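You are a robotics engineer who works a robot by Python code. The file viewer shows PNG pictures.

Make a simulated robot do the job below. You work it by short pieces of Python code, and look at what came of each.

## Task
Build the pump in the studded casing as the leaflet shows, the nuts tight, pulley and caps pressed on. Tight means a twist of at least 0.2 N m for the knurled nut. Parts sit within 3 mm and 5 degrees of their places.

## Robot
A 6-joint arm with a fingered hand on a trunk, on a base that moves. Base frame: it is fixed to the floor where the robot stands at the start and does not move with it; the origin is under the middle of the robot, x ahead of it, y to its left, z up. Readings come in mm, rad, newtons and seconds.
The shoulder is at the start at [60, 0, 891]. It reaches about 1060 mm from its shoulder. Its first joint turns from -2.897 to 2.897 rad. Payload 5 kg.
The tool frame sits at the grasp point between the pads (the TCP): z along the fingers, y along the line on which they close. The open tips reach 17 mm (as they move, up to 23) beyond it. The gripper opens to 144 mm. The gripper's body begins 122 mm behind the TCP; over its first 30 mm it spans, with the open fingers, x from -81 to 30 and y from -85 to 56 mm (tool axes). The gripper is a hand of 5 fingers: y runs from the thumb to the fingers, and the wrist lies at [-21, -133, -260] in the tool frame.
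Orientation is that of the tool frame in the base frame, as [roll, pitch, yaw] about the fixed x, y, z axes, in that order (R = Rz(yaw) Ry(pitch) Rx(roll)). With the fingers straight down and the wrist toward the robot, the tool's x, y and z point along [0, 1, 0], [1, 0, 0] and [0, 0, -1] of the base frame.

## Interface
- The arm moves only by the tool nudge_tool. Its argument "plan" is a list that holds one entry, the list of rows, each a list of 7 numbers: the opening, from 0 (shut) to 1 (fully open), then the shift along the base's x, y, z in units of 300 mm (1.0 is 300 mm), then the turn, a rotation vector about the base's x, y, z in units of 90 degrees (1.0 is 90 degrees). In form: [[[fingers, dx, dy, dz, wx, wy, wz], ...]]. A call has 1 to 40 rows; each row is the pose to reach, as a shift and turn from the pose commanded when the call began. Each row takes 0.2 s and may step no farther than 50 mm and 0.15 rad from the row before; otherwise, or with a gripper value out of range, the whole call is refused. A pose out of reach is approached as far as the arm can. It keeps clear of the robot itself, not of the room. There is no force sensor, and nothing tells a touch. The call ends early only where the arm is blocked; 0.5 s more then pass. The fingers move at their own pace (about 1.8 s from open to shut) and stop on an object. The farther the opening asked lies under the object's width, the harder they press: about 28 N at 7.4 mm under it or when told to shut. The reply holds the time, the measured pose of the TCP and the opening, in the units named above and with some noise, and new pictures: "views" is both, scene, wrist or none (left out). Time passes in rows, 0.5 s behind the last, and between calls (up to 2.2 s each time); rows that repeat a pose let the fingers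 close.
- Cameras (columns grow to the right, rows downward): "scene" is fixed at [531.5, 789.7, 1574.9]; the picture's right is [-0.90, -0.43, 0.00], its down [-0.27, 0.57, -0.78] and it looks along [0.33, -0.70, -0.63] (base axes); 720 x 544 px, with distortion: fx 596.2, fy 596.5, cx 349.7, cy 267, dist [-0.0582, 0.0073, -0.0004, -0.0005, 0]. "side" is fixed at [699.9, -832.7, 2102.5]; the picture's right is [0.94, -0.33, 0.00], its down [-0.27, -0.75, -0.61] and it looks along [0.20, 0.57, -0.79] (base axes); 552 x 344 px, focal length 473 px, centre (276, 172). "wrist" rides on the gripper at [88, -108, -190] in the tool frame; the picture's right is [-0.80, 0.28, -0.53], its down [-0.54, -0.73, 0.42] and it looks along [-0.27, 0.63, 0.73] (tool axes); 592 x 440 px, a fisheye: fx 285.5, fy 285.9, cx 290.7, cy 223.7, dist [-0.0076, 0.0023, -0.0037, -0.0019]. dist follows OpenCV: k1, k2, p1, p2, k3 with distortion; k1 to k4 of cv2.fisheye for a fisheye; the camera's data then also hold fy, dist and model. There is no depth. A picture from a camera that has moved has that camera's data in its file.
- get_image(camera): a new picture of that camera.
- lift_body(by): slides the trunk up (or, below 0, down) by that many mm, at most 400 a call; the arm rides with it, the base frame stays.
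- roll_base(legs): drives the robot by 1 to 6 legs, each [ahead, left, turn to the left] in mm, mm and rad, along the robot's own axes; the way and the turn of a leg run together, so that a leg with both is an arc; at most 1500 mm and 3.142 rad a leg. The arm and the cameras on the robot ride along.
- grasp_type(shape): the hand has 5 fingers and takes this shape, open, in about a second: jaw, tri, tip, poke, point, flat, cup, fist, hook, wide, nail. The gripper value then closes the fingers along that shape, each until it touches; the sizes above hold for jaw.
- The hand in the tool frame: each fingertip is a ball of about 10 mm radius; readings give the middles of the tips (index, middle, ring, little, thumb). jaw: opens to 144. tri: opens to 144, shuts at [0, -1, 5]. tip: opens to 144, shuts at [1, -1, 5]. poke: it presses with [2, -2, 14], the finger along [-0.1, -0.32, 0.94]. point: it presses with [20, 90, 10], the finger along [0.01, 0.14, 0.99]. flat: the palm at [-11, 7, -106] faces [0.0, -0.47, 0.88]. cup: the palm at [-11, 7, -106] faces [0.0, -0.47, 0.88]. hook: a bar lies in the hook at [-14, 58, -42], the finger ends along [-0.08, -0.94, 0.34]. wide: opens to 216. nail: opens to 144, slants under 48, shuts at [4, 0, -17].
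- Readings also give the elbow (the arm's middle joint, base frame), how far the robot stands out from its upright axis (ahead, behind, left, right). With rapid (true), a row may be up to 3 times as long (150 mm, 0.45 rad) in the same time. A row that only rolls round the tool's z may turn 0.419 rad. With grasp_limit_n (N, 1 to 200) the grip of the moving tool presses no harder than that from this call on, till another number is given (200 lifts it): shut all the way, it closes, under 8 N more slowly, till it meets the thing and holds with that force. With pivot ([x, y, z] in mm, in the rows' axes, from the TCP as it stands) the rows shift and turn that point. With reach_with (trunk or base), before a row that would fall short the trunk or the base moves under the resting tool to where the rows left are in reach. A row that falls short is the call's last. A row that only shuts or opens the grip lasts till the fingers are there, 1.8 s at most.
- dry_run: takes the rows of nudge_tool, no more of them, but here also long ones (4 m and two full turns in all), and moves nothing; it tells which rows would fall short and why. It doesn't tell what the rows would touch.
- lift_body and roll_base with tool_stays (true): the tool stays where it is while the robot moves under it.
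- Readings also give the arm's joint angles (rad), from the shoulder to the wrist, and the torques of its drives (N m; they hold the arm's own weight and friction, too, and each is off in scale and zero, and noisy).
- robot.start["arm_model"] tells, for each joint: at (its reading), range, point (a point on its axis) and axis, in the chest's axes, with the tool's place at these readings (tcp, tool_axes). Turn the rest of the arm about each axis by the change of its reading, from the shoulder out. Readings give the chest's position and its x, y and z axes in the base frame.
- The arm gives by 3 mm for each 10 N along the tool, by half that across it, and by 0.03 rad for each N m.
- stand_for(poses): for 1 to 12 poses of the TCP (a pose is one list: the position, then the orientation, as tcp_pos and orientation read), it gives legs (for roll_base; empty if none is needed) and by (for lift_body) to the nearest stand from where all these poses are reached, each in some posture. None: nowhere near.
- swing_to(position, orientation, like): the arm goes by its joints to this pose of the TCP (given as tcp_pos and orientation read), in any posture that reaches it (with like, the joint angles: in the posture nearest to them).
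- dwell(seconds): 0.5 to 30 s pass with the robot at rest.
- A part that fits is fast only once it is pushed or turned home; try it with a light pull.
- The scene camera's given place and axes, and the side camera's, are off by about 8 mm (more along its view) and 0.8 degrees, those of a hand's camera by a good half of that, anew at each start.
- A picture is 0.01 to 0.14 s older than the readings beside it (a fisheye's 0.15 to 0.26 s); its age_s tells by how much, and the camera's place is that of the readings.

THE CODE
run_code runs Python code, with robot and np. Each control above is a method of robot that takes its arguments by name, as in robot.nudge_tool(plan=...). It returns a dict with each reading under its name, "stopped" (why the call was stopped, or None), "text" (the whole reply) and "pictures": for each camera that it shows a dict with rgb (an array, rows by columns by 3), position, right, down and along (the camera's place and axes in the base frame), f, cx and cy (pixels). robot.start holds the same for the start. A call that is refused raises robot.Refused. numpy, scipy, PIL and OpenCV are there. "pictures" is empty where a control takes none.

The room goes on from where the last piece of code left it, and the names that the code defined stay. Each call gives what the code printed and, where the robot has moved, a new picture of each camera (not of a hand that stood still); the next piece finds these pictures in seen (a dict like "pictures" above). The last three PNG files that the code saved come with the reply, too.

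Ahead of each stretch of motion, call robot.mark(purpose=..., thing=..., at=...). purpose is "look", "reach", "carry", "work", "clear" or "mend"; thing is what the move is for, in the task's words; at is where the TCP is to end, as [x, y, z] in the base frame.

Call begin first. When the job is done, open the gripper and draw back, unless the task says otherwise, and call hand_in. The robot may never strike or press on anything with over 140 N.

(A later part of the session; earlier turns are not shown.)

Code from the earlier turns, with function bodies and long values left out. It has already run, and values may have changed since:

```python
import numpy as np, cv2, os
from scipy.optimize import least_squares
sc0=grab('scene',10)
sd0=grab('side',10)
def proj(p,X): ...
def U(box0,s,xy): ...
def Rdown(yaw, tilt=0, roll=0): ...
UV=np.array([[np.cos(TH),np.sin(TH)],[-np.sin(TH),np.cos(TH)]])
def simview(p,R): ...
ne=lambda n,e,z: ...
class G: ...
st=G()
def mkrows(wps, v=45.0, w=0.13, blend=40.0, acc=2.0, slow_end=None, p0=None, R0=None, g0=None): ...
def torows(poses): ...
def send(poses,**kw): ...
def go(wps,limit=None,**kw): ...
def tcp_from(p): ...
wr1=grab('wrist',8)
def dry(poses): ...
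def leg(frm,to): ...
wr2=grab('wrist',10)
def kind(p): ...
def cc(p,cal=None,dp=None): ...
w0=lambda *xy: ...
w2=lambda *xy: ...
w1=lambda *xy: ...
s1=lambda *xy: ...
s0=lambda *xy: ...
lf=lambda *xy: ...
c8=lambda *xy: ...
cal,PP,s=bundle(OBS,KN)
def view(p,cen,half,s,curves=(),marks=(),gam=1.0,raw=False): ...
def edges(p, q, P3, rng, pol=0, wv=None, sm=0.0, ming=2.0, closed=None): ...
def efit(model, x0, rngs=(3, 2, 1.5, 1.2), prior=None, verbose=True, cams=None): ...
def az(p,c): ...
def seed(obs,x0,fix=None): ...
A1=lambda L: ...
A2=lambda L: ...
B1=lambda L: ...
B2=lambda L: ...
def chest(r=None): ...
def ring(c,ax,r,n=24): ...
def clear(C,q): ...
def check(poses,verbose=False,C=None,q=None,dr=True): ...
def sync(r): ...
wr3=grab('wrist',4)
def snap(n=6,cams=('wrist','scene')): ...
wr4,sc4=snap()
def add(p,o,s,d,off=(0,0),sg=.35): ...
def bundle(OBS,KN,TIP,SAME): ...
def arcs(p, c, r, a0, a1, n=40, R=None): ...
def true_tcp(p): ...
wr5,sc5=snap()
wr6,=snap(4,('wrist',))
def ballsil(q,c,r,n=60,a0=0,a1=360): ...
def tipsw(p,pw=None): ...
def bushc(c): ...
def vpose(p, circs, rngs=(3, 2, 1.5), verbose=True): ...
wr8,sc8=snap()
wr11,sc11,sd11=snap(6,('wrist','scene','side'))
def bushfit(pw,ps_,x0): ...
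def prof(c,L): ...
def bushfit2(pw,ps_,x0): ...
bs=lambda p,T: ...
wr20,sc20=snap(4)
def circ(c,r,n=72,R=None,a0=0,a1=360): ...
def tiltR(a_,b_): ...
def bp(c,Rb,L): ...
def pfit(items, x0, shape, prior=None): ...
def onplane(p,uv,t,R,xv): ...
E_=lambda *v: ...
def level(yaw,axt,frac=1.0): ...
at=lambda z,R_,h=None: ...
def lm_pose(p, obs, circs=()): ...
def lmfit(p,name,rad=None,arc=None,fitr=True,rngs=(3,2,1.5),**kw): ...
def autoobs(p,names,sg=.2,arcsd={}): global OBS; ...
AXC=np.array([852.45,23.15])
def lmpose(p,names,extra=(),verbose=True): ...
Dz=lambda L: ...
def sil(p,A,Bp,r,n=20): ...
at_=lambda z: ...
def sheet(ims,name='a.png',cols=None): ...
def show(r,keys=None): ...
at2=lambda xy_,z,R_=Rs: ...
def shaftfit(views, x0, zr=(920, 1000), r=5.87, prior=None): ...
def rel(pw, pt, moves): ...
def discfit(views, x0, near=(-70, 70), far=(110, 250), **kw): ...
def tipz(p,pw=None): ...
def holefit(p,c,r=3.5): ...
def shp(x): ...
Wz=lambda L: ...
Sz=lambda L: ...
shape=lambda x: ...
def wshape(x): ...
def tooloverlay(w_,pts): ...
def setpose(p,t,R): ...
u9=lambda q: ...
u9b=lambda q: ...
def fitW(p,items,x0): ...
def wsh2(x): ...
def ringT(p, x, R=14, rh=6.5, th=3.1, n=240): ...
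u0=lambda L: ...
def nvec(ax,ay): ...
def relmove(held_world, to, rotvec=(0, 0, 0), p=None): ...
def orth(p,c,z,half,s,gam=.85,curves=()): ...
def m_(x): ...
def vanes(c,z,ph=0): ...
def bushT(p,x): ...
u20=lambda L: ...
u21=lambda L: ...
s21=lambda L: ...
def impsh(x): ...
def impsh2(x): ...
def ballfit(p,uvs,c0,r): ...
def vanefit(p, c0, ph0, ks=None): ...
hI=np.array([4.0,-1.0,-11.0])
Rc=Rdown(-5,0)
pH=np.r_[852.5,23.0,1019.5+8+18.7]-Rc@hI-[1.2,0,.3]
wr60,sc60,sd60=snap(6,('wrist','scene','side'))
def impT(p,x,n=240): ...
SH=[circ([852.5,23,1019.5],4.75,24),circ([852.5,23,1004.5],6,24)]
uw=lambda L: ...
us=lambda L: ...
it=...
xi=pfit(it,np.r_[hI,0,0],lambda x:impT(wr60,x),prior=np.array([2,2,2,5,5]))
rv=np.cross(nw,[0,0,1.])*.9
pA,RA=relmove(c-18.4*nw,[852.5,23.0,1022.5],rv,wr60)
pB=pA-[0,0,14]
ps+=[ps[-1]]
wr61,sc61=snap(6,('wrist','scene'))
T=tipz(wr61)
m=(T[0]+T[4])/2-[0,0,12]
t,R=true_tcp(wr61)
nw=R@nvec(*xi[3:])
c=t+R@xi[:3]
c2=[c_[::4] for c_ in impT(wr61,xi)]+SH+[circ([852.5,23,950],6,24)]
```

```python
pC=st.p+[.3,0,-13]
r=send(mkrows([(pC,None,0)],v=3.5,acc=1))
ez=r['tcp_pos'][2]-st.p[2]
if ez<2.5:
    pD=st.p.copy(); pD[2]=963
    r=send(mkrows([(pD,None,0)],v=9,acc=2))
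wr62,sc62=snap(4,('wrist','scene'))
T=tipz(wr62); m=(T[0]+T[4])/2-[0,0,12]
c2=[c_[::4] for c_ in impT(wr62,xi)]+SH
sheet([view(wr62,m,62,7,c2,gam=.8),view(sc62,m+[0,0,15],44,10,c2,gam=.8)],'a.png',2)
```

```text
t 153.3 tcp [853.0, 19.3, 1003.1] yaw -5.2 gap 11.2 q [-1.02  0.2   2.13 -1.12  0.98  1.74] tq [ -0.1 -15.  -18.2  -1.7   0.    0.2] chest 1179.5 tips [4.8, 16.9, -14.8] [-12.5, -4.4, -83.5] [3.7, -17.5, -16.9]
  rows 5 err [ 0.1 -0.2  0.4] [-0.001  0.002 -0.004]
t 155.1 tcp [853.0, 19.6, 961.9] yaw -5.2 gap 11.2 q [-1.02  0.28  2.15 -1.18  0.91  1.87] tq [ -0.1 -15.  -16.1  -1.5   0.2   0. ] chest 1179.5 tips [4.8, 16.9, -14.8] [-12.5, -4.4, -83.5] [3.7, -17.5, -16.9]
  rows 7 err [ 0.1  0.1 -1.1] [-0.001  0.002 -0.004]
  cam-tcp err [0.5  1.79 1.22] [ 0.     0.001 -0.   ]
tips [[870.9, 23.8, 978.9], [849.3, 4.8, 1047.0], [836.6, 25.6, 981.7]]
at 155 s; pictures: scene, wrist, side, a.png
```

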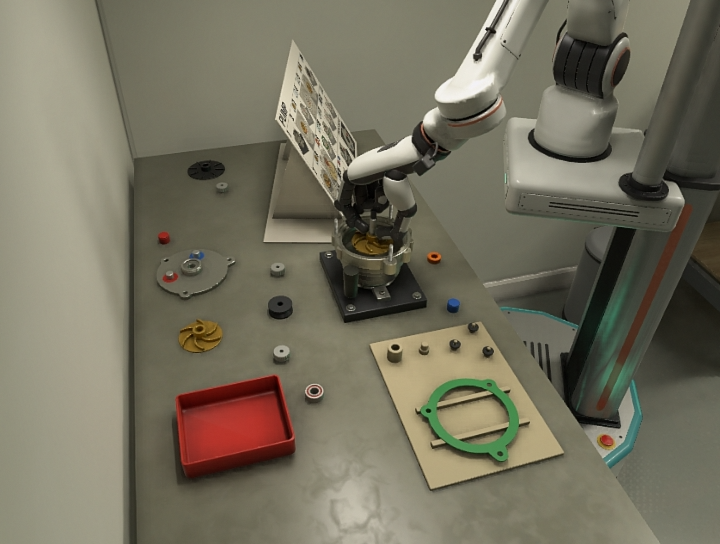

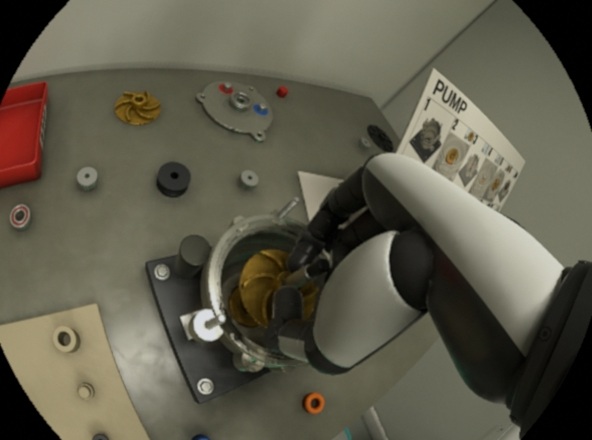

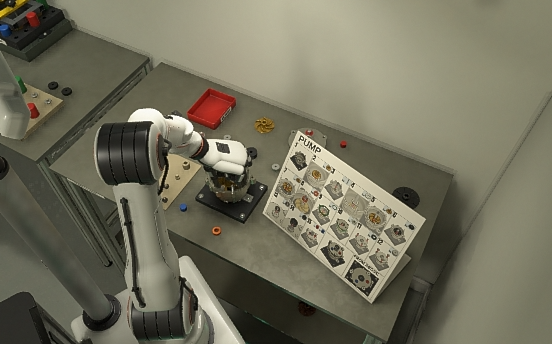

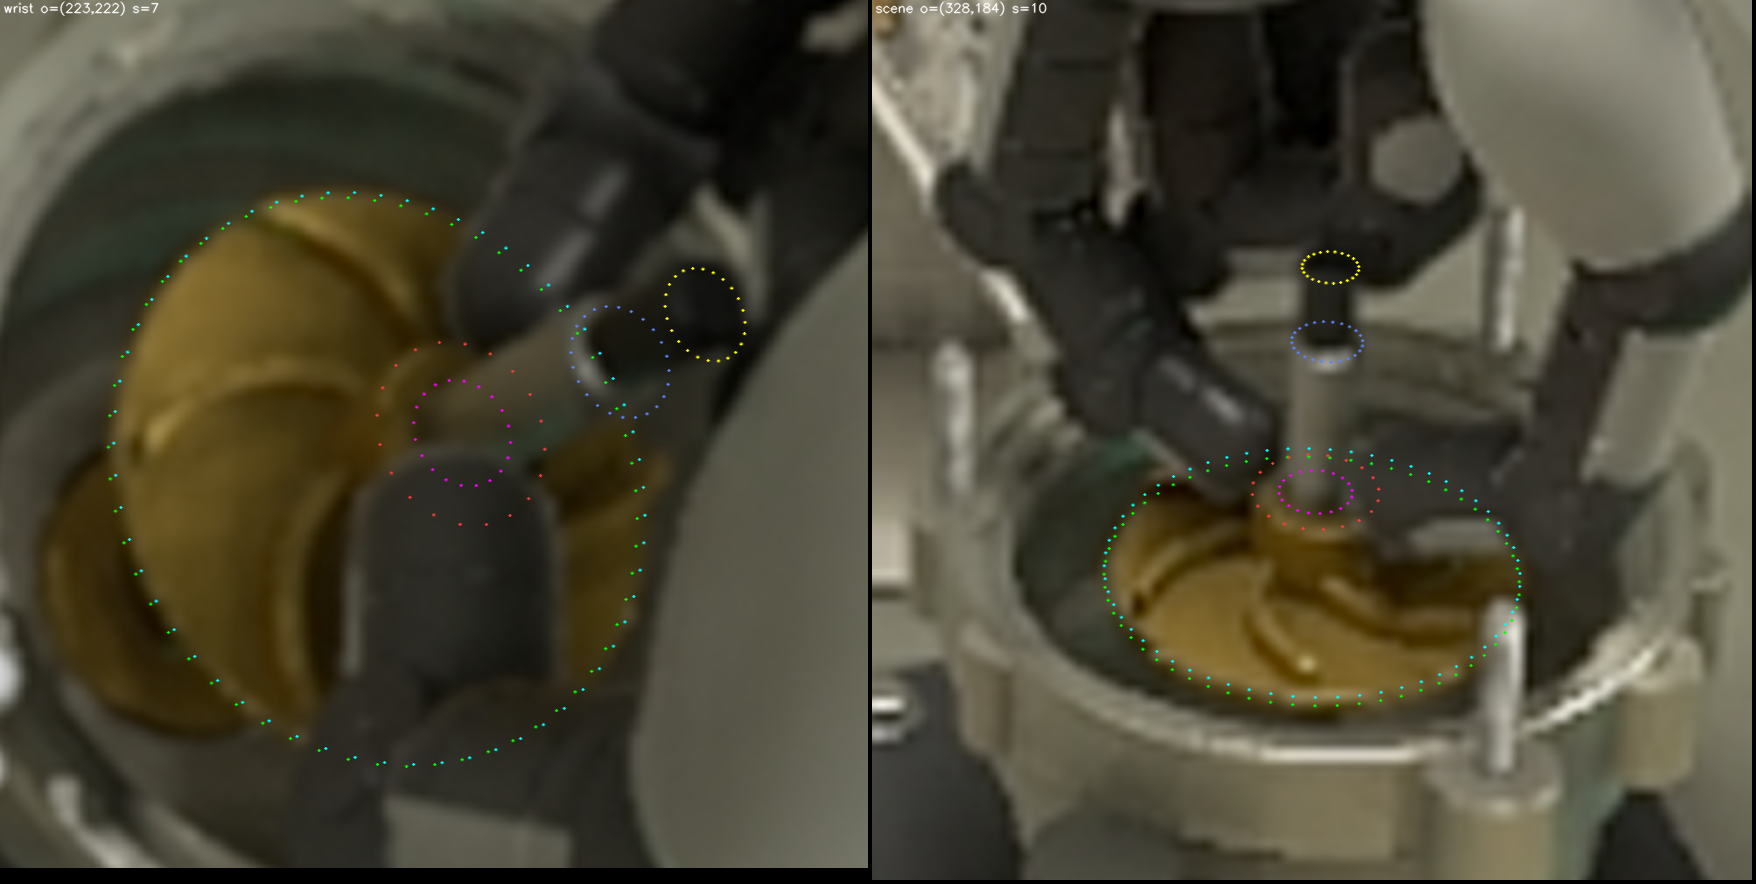

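```python
p0=st.p.copy(); R0=st.R.copy()
robot.mark(purpose='clear',thing='impeller',at=[865,40,1040])
ps=[(p0,R0,26),(p0,R0,26)]+mkrows([(p0+[0,0,66],R0,27),([866,42,1042],Rdown(-5),28)],v=25,blend=12,g0=26)
r=send(ps)
wr63,sc63,sd63=snap(6,('wrist','scene','side'))
lmpose(wr63,['nutA','nutB','pulley','bear','bolt2','bolt3'])
cv=[circ([*AXC,901.3],36,48),circ([*AXC,917.7],10.9,24)]
sheet([view(wr63,[*AXC,905],45,10,cv,gam=.7),view(sd63,[*AXC,925],25,18,cv,gam=.8)],'a.png',2)
DF=np.array([1368,-175.3])
ims=[]
for p in (sc0,sd0,wr1,wr2,wr3,wr4,wr5,wr6,wr8,wr11,wr20,wr60):
    q=cc(p); uv=proj(q,circ([*DF,865],46)); h=(uv.max(0)-uv.min(0)).max()/2+3
    if uv.min()<-10 or uv[:,0].max()>p['rgb'].shape[1]+10 or uv[:,1].max()>p['rgb'].shape[0]+10: continue
    ims.append(view(p,[*DF,868],h,230/h,gam=.55))
sheet(ims,'b.png',4)
```

```text
t 158.1 tcp [866.3, 42.9, 1041.3] yaw -5.4 gap 28.1 q [-1.02  0.22  1.98 -1.1   1.13  1.56] tq [  0.4 -15.  -17.7  -1.7  -0.2  -0. ] chest 1179.5 tips [2.6, 24.3, -15.7] [-12.7, -5.7, -67.0] [2.6, -24.6, -17.8]
  rows 8 err [ 0.3  0.9 -0.7] [ 0.002  0.005 -0.006]
  cam-tcp err [-0.    0.57  0.86] [ 0.002  0.006 -0.004]
dp [ 0.58  0.1  -0.79 -0.5  -0.41  1.31] res [-0.  -0.  -0.1  0.1 -0.  -0.1  0.2  0.1  0.1 -0.1 -0.   0. ] true-cmd [0.58 0.66 0.07]
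at 158 s; pictures: scene, wrist, side, a.png, b.png
```

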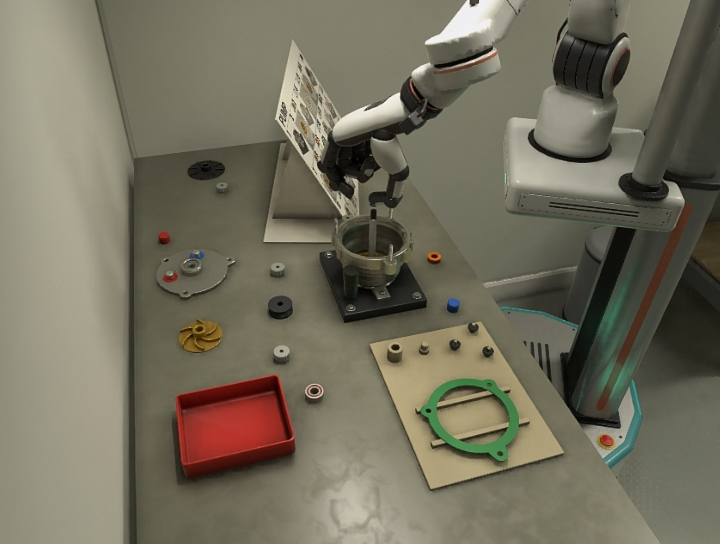

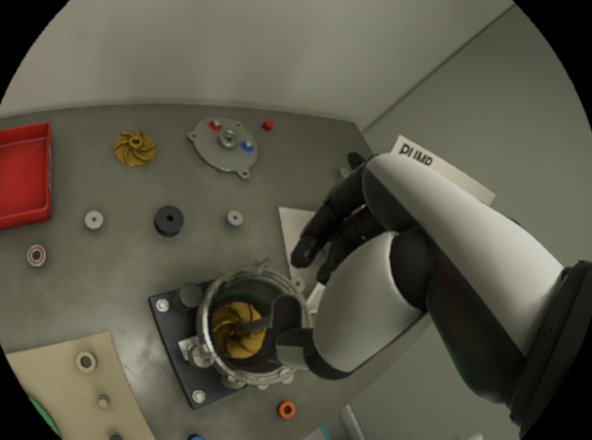

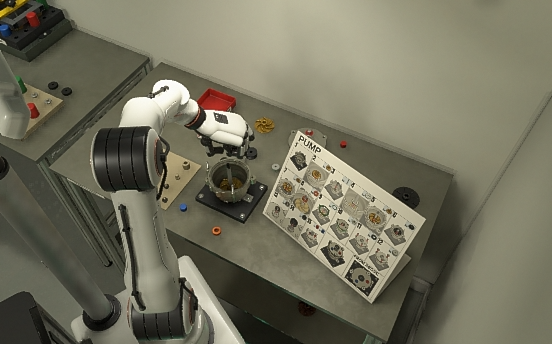

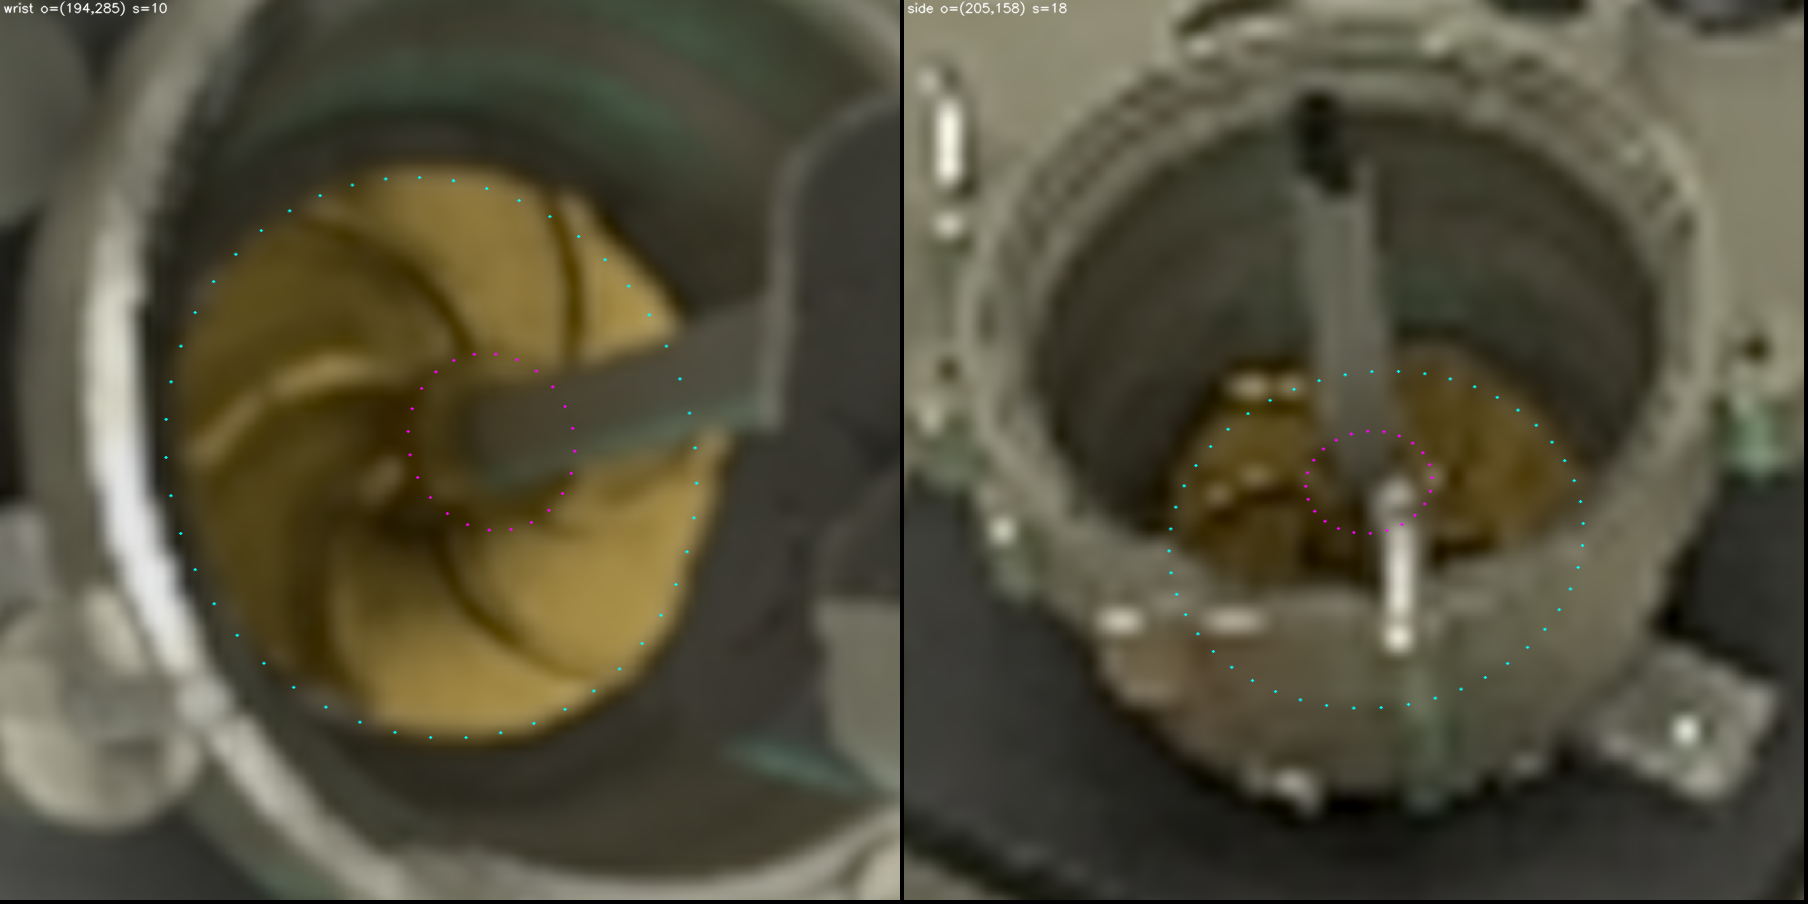

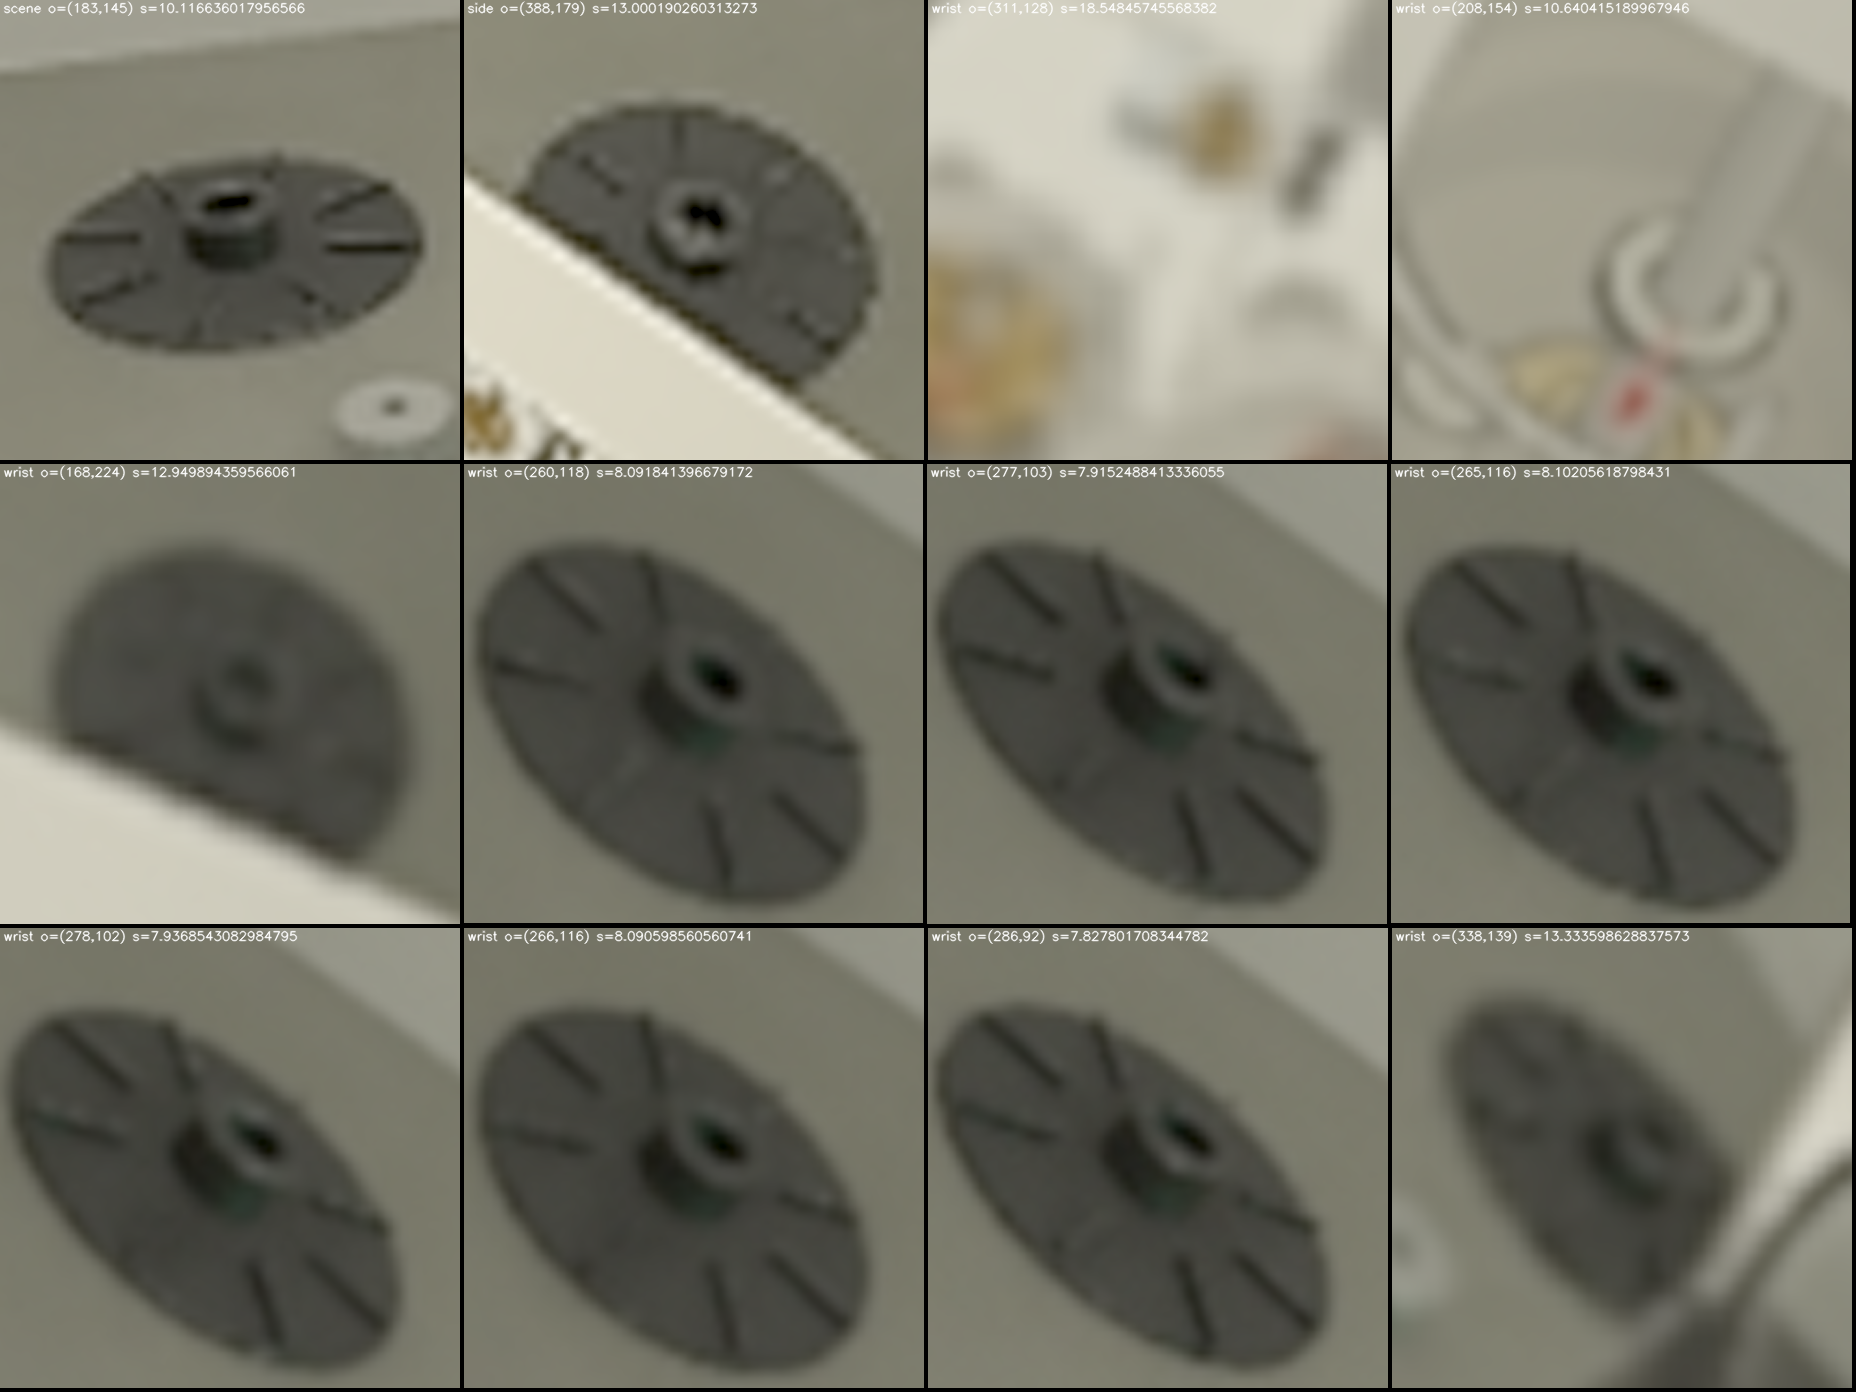

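```python
uw=lambda L:[U((194,285),10,q) for q in L]
it=[(wr63,0,uw([(440,167),(510,178),(620,250),(670,315),(715,490),(690,595),(640,675)])),(wr63,2,uw([(178,430),(185,350),(260,235),(215,590),(280,680),(400,735),(480,742),(560,722)]))]
def sh(x):
    M=tiltR(x[3],x[4]); c=np.array(x[:3]); n=M[:,2]
    return [circ(c+2.2*n,x[5],300,M),circ(c+18.7*n,6.3,100,M),circ(c+.5*n,x[5],300,M)]
x=pfit(it,[852.5,23,900,0,0,36],sh,prior=np.array([.3,.3,20,1,1,.2]))
uw=lambda L:[U((199,278),14,(q[0],q[1]-900)) for q in L]
it=[(wr60,0,uw([(345,1232),(280,1258),(420,1248),(508,1430),(490,1490),(440,1535)])),(wr60,1,uw([(226,1380),(245,1455),(300,1515),(380,1545)]))]
x2=pfit(it,[852.5,23,899,13.8],lambda x:[circ(x[:3],x[3],200),circ(x[:3]-[0,0,2.5],x[3],200)],prior=np.array([.3,.3,20,.2]))
it=[(wr60,0,uw([(310,1152),(200,1185),(430,1195),(560,1440),(520,1570)])),(wr60,1,uw([(75,1390),(120,1540),(230,1640),(350,1668),(460,1630)]))]
x3=pfit(it,[852.5,23,887,23],lambda x:[circ(x[:3],x[3],200),circ(x[:3]-[0,0,2],x[3],200)],prior=np.array([.3,.3,20,.5]))
cv=[c_[::6] for c_ in sh(x)]+[circ([x[0],x[1],x[2]+18.7],10.9,24)]
sheet([view(wr63,[*AXC,905],40,11,cv,gam=.6),view(sd63,[*AXC,925],22,20,cv+[vanes(x,x[2]+8.6,0)*0],gam=.7)],'a.png',2)
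```

```text
pfit [852.22  22.97 904.48   0.65  -0.03  36.26] res [ 0.2  0.4 -0.1 -0.2 -0.2 -0.2  0.4 -0.5  0.1 -0.1 -0.1  0.6  0.1  0.1  0.1 -0.3 -0.   0.1  0.2 -0.   0.4]
pfit [852.47  22.9  902.88  13.61] res [ 0.1  0.2 -0.3 -0.7 -0.   0.5 -0.4 -0.3 -0.2  0.2 -0.  -0.1  0.1 -0.3]
pfit [852.38  22.9  889.87  23.21] res [ 0.4 -0.2 -0.  -0.3 -0.1 -0.1 -0.1  0.   0.3  0.3 -0.1 -0.1  0.   0.1]
at 158 s; pictures: a.png
```

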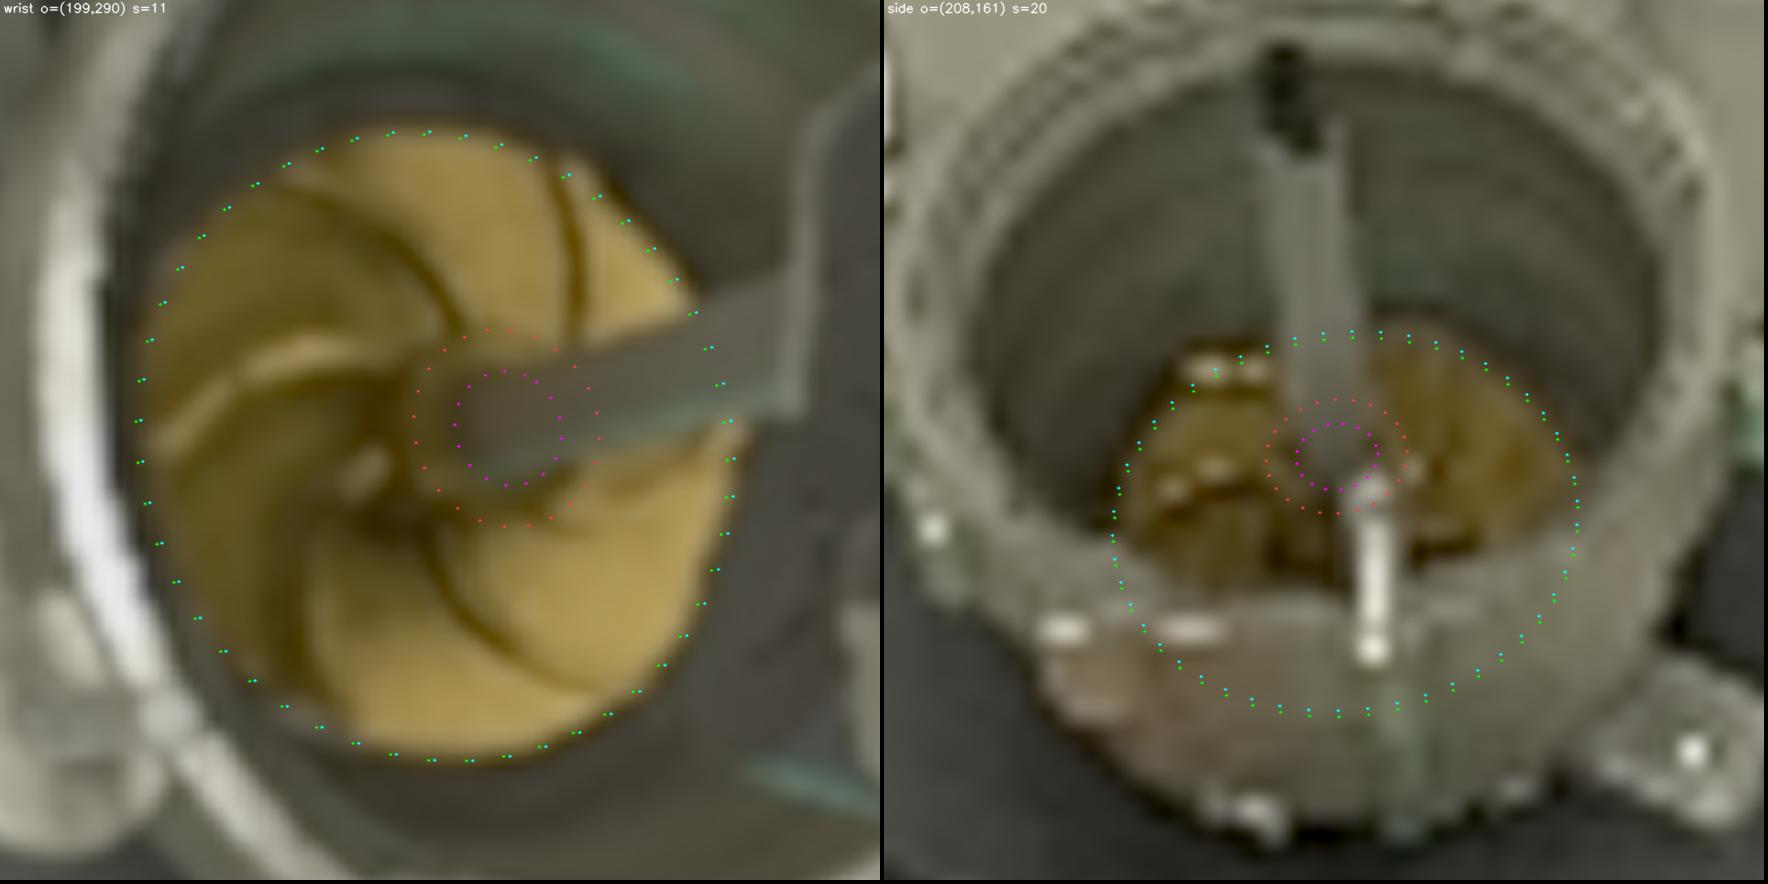

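```python
def dsh(x): return [circ([x[0],x[1],863.4],x[3],300),circ([x[0],x[1],x[2]],6.4,100),circ([x[0],x[1],861.2],x[3],300),circ([x[0],x[1],x[2]],x[4],100),circ([x[0],x[1],863.4],x[4],100)]
def dm(x):
    L=[]
    for p in (wr4,wr6,wr11,wr20,sc0):
        L+=[dict(p=p,P=arcs(p,[x[0],x[1],863.4],x[2],100,260,40)),dict(p=p,P=arcs(p,[x[0],x[1],861.3],x[2],-80,80,40))]
    return L
xd2=efit(dm,[1368,-175.3,43.4],(2.5,1.5,1))
DF=xd2[:2]
cvs=[c_[::5] for c_ in dsh([*DF,876.3,xd2[2],10.5])]
sheet([view(p,[*DF,868],32,14,cvs,gam=.5) for p in (wr6,wr20)]+[view(sc0,[*DF,868],24,18,cvs,gam=.5)],'a.png',2)
```

```text
fit [1368.09 -175.16   43.5 ] +- [0.05 0.05 0.04] n [40, 40, 40, 40, 40, 40, 40, 40, 40, 40] med 0.094
at 158 s; pictures: a.png
```

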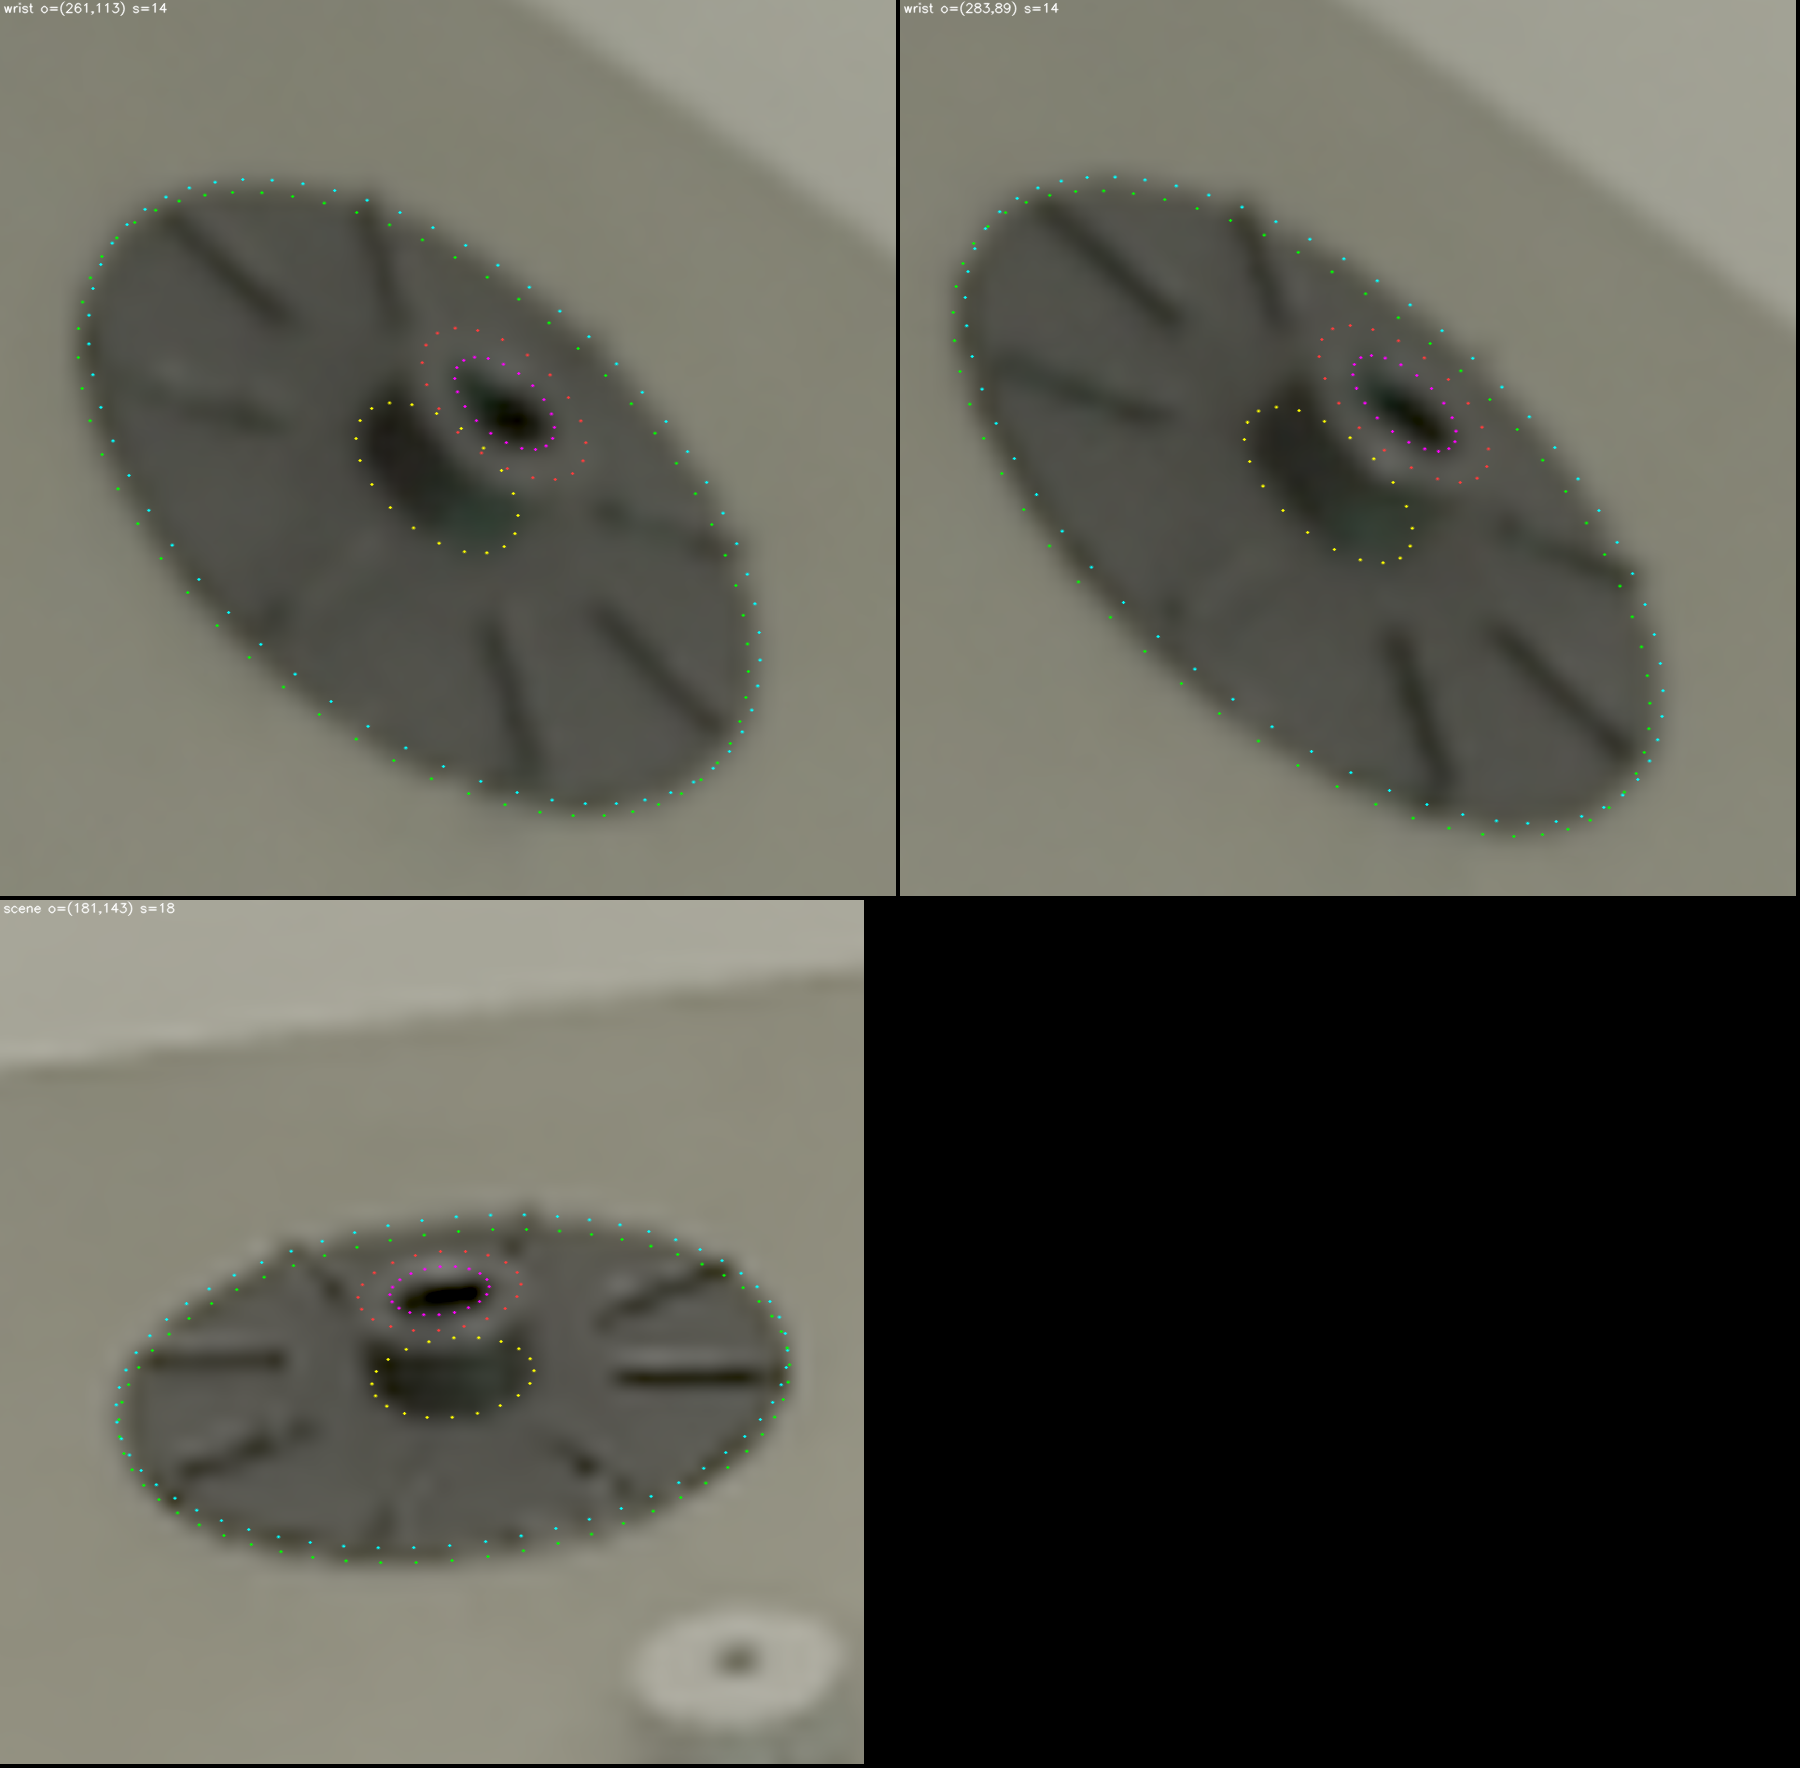

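```python
for yw in (-20,-28,-36,-44):
    Rd=Rdown(yw); tgD=np.r_[DF,875.8]-Rd@[3.3,-.7,-11.0]-[.5,0,.5]
    wps=[([1020,130,1050],Rdown(-8),28),([1200,70,1020],Rdown(-30),28),(tgD+[-20,45,60],Rd,28),(tgD+[0,0,14],Rd,28)]
    ps=mkrows(wps,v=45,blend=[80,90,40],slow_end=(5,10))
    print(yw); q=check(ps+[(tgD,Rd,28)],dr=False); print('   end',clear(chest(),q), 'PIP wall',1072-UV[0]@(tgD+Rd@[12,85,-45])[:2])
```

```text
-20
n 21 min clear [15 42 56] max dq 0.13 min|q6| 0.72 q end [-0.13  1.04  0.    1.13 -0.97  0.72  1.14]
   end (15, 84, 103) PIP wall 105.62193646374851
-28
n 21 min clear [19 42 51] max dq 0.13 min|q6| 0.86 q end [-0.16  1.08  0.    1.06 -1.01  0.86  1.21]
   end (19, 91, 84) PIP wall 115.9450293844144
-36
n 21 min clear [22 42 46] max dq 0.13 min|q6| 1.0 q end [-0.18  1.13  0.    0.97 -1.04  1.    1.26]
   end (22, 99, 66) PIP wall 127.02398745007167
-44
n 21 min clear [23 42 36] max dq 0.13 min|q6| 1.13 q end [-0.19  1.19  0.    0.86 -1.06  1.16  1.29]
   end (23, 109, 50) PIP wall 138.64317134409987
at 158 s; pictures: none, as the robot has not moved
```

```python
Rd=Rdown(-36); tgD=np.r_[DF,875.8]-Rd@[3.3,-.7,-11.0]-[.5,0,.5]
wps=[([1020,130,1050],Rdown(-10),28),([1200,70,1020],Rdown(-32),28),(tgD+[-20,45,65],Rd,28),(tgD+[0,0,14],Rd,28)]
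ps=mkrows(wps,v=45,blend=[80,90,40],slow_end=(5,10)); ps+=[ps[-1]]
q=check(ps+[(tgD,Rd,28)])
robot.mark(purpose='reach',thing='diffuser',at=tgD.round(0).tolist())
r=send(ps)
wr64,sc64,sd64=snap(6,('wrist','scene','side')); T=tipz(wr64)
cvs=[c_[::5] for c_ in dsh([*DF,875.8,43.5,11])]
sheet([view(wr64,[*DF,872],60,8,cvs,marks=[T[0],T[4]],gam=.55),view(sc64,[*DF,885],32,14,cvs,marks=[T[0],T[4]],gam=.55)],'a.png',2)
```

```text
n 22 min clear [22 42 42] max dq 0.14 min|q6| 1.0 q end [-0.18  1.13  0.    0.97 -1.04  1.    1.26]
every row is in reach
t 163.0 tcp [1366.3, -179.0, 878.7] yaw -36.2 gap 28.1 q [-0.18  1.1   0.98 -1.03  1.02  1.25] tq [ -0.1 -26.5 -20.2  -1.6  -0.5   0. ] chest 1179.7 tips [2.6, 24.3, -15.7] [-12.7, -5.7, -67.0] [2.6, -24.6, -17.8]
  rows 21 err [ 0.1 -0.8  0.4] [-0.    -0.001 -0.004]
  cam-tcp err [ 1.09 -0.46  2.25] [-0.     0.     0.002]
tips [[1388.5, -190.8, 896.2], [1355.3, -185.6, 947.6], [1348.9, -162.2, 898.4]]
at 163 s; pictures: scene, wrist, side, a.png
```

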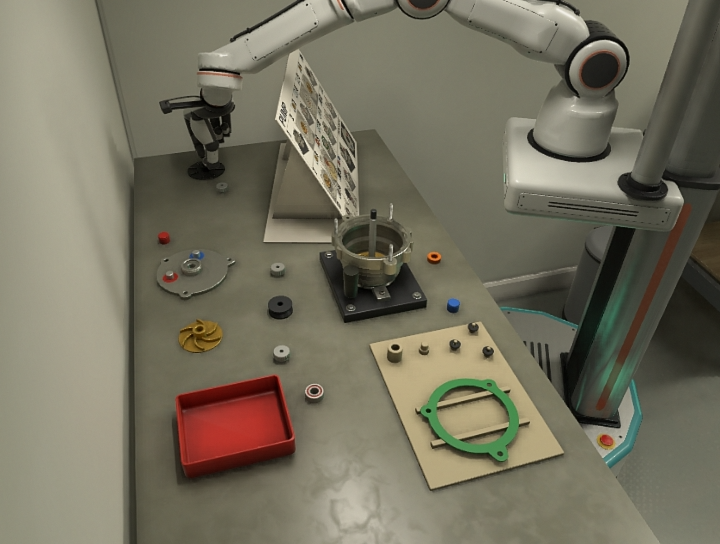

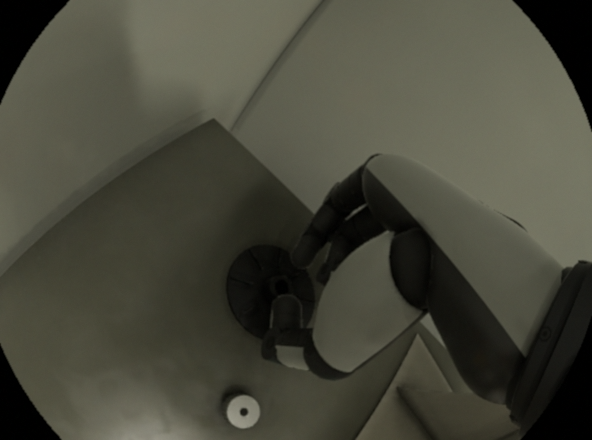

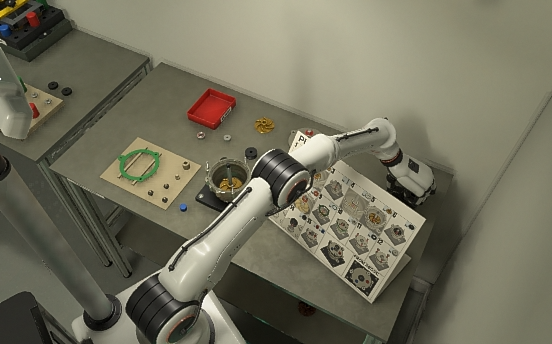

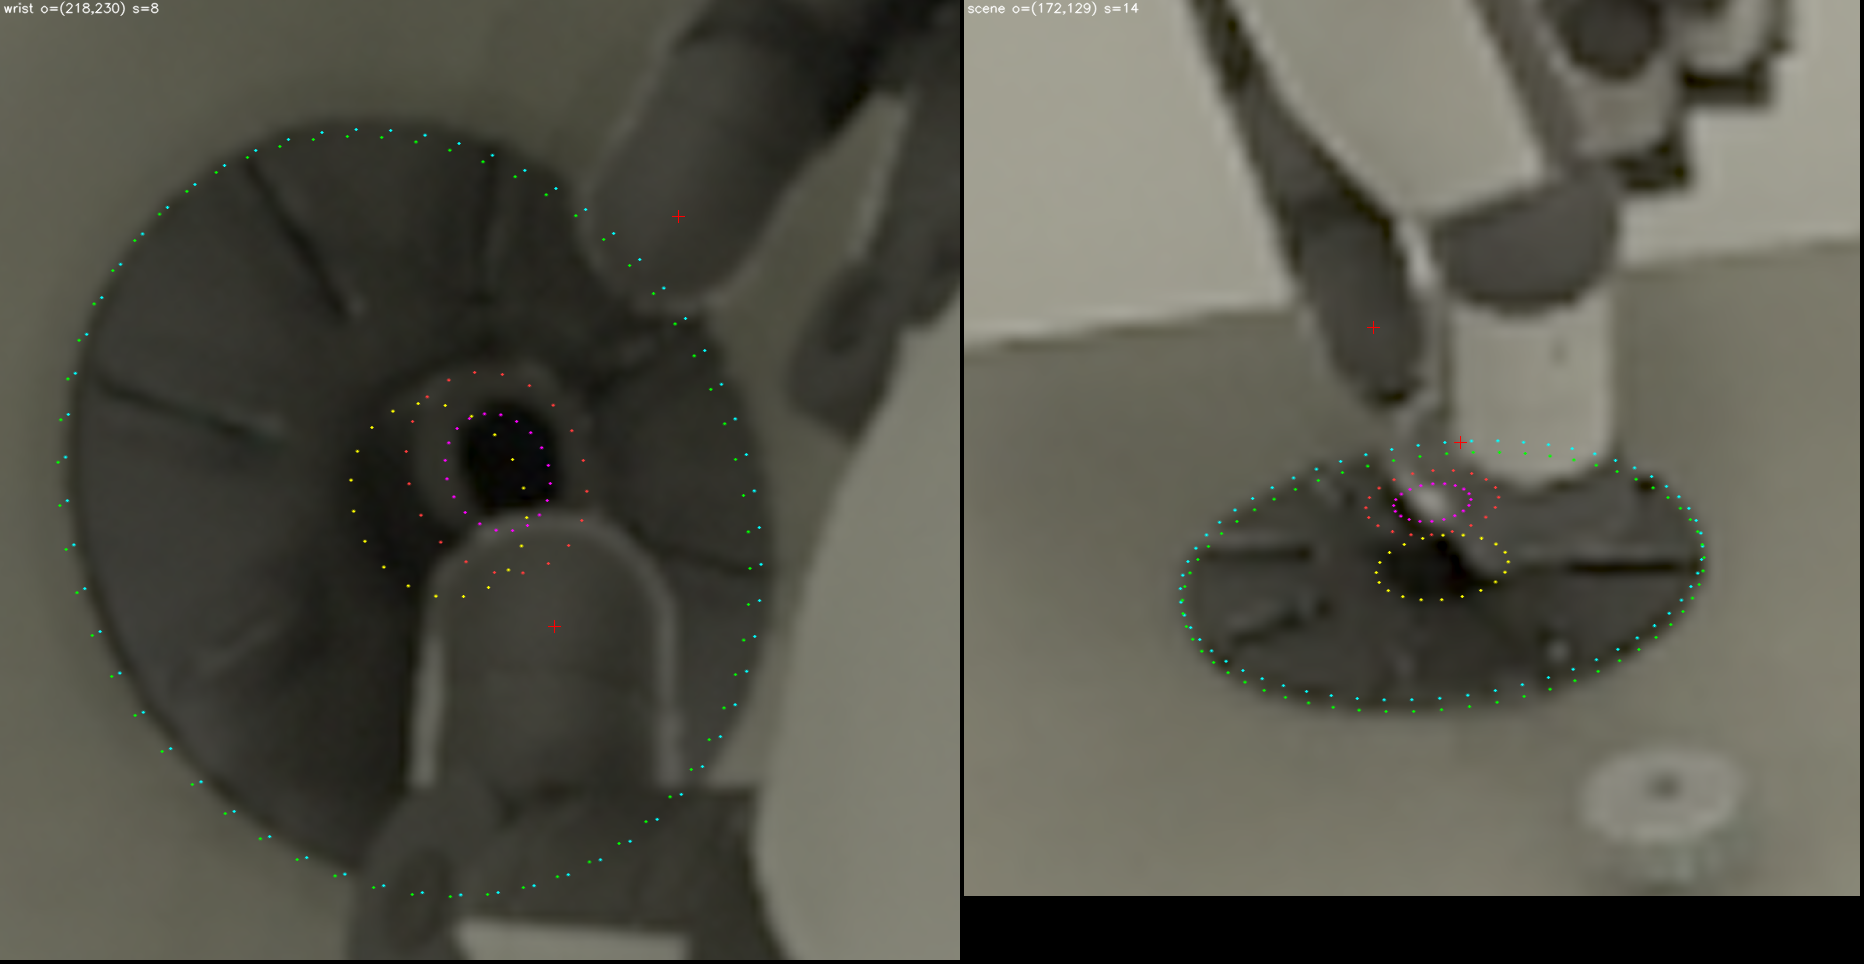

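```python
def posefit(p,curves,pts=(),e0=(.5,0,.5),sd=(.8,.8,.8,1.5,1.5,1.5),rngs=(3,2,1.2),verbose=True):
    # refine the wrist picture's pose on known world curves [(P,kw)] and points [(X,uv)]; prior: commanded pose + e0
    t0,R0=tcp_from(p); x0=np.r_[p['cmd'][0]+e0-t0,0,0,0]; x0[:3]*=.6; x=x0.copy()
    for rg in rngs:
        q=cc(p,dp=x); E=[edges(p,q,P,rg,kw.get('pol',0),kw.get('wv'),ming=kw.get('ming',1.5)) for P,kw in curves]
        def f(x):
            q=cc(p,dp=x); r=[(((proj(q,P)-e)*n_).sum(1))[ok]/.45 for (P,kw),(e,n_,ok,pk) in zip(curves,E)]
            r+=[(proj(q,X)[0]-uv)/.2 for X,uv in pts]; r.append((x-x0)/np.array(sd)); return np.concatenate(r)
        s=least_squares(f,x,loss='soft_l1'); x=s.x
    p['dp']=x; t,R=true_tcp(p)
    if verbose: print('dp',x.round(2),'true-cmd',(t-p['cmd'][0]).round(2),'n',[int(e[2].sum()) for e in E],'med',np.median(np.abs(s.fun)).round(2))
    return t,R
p=wr64; A0=az(p,[*DF,863])
cur=[(arcs(p,[*DF,861.3],43.5,-85,25,30),{}),(arcs(p,[*DF,863.4],43.5,-150,-95,15),{}),(arcs(p,[*DF,863.4],43.5,115,160,15),{})]
t,R=posefit(p,cur)
hb_=R.T@(np.r_[DF,875.8]-t); print('hub in tool',hb_)
sheet([view(wr64,[*DF,872],60,8,[c_[0] for c_ in cur]+cvs[1::2],gam=.55),view(wr64,PP['nutC'],30,16,[circ(PP['nutC'],12.75,36)],gam=.7)],'a.png',2)
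```

```text
dp [-0.19 -0.62 -3.53  0.18 -0.1   0.  ] true-cmd [ 0.9  -1.08 -1.27] n [30, 13, 15] med 0.24
hub in tool [ 3.941 -1.65   1.225]
scaled 0.9854771784232366
at 163 s; pictures: a.png
```

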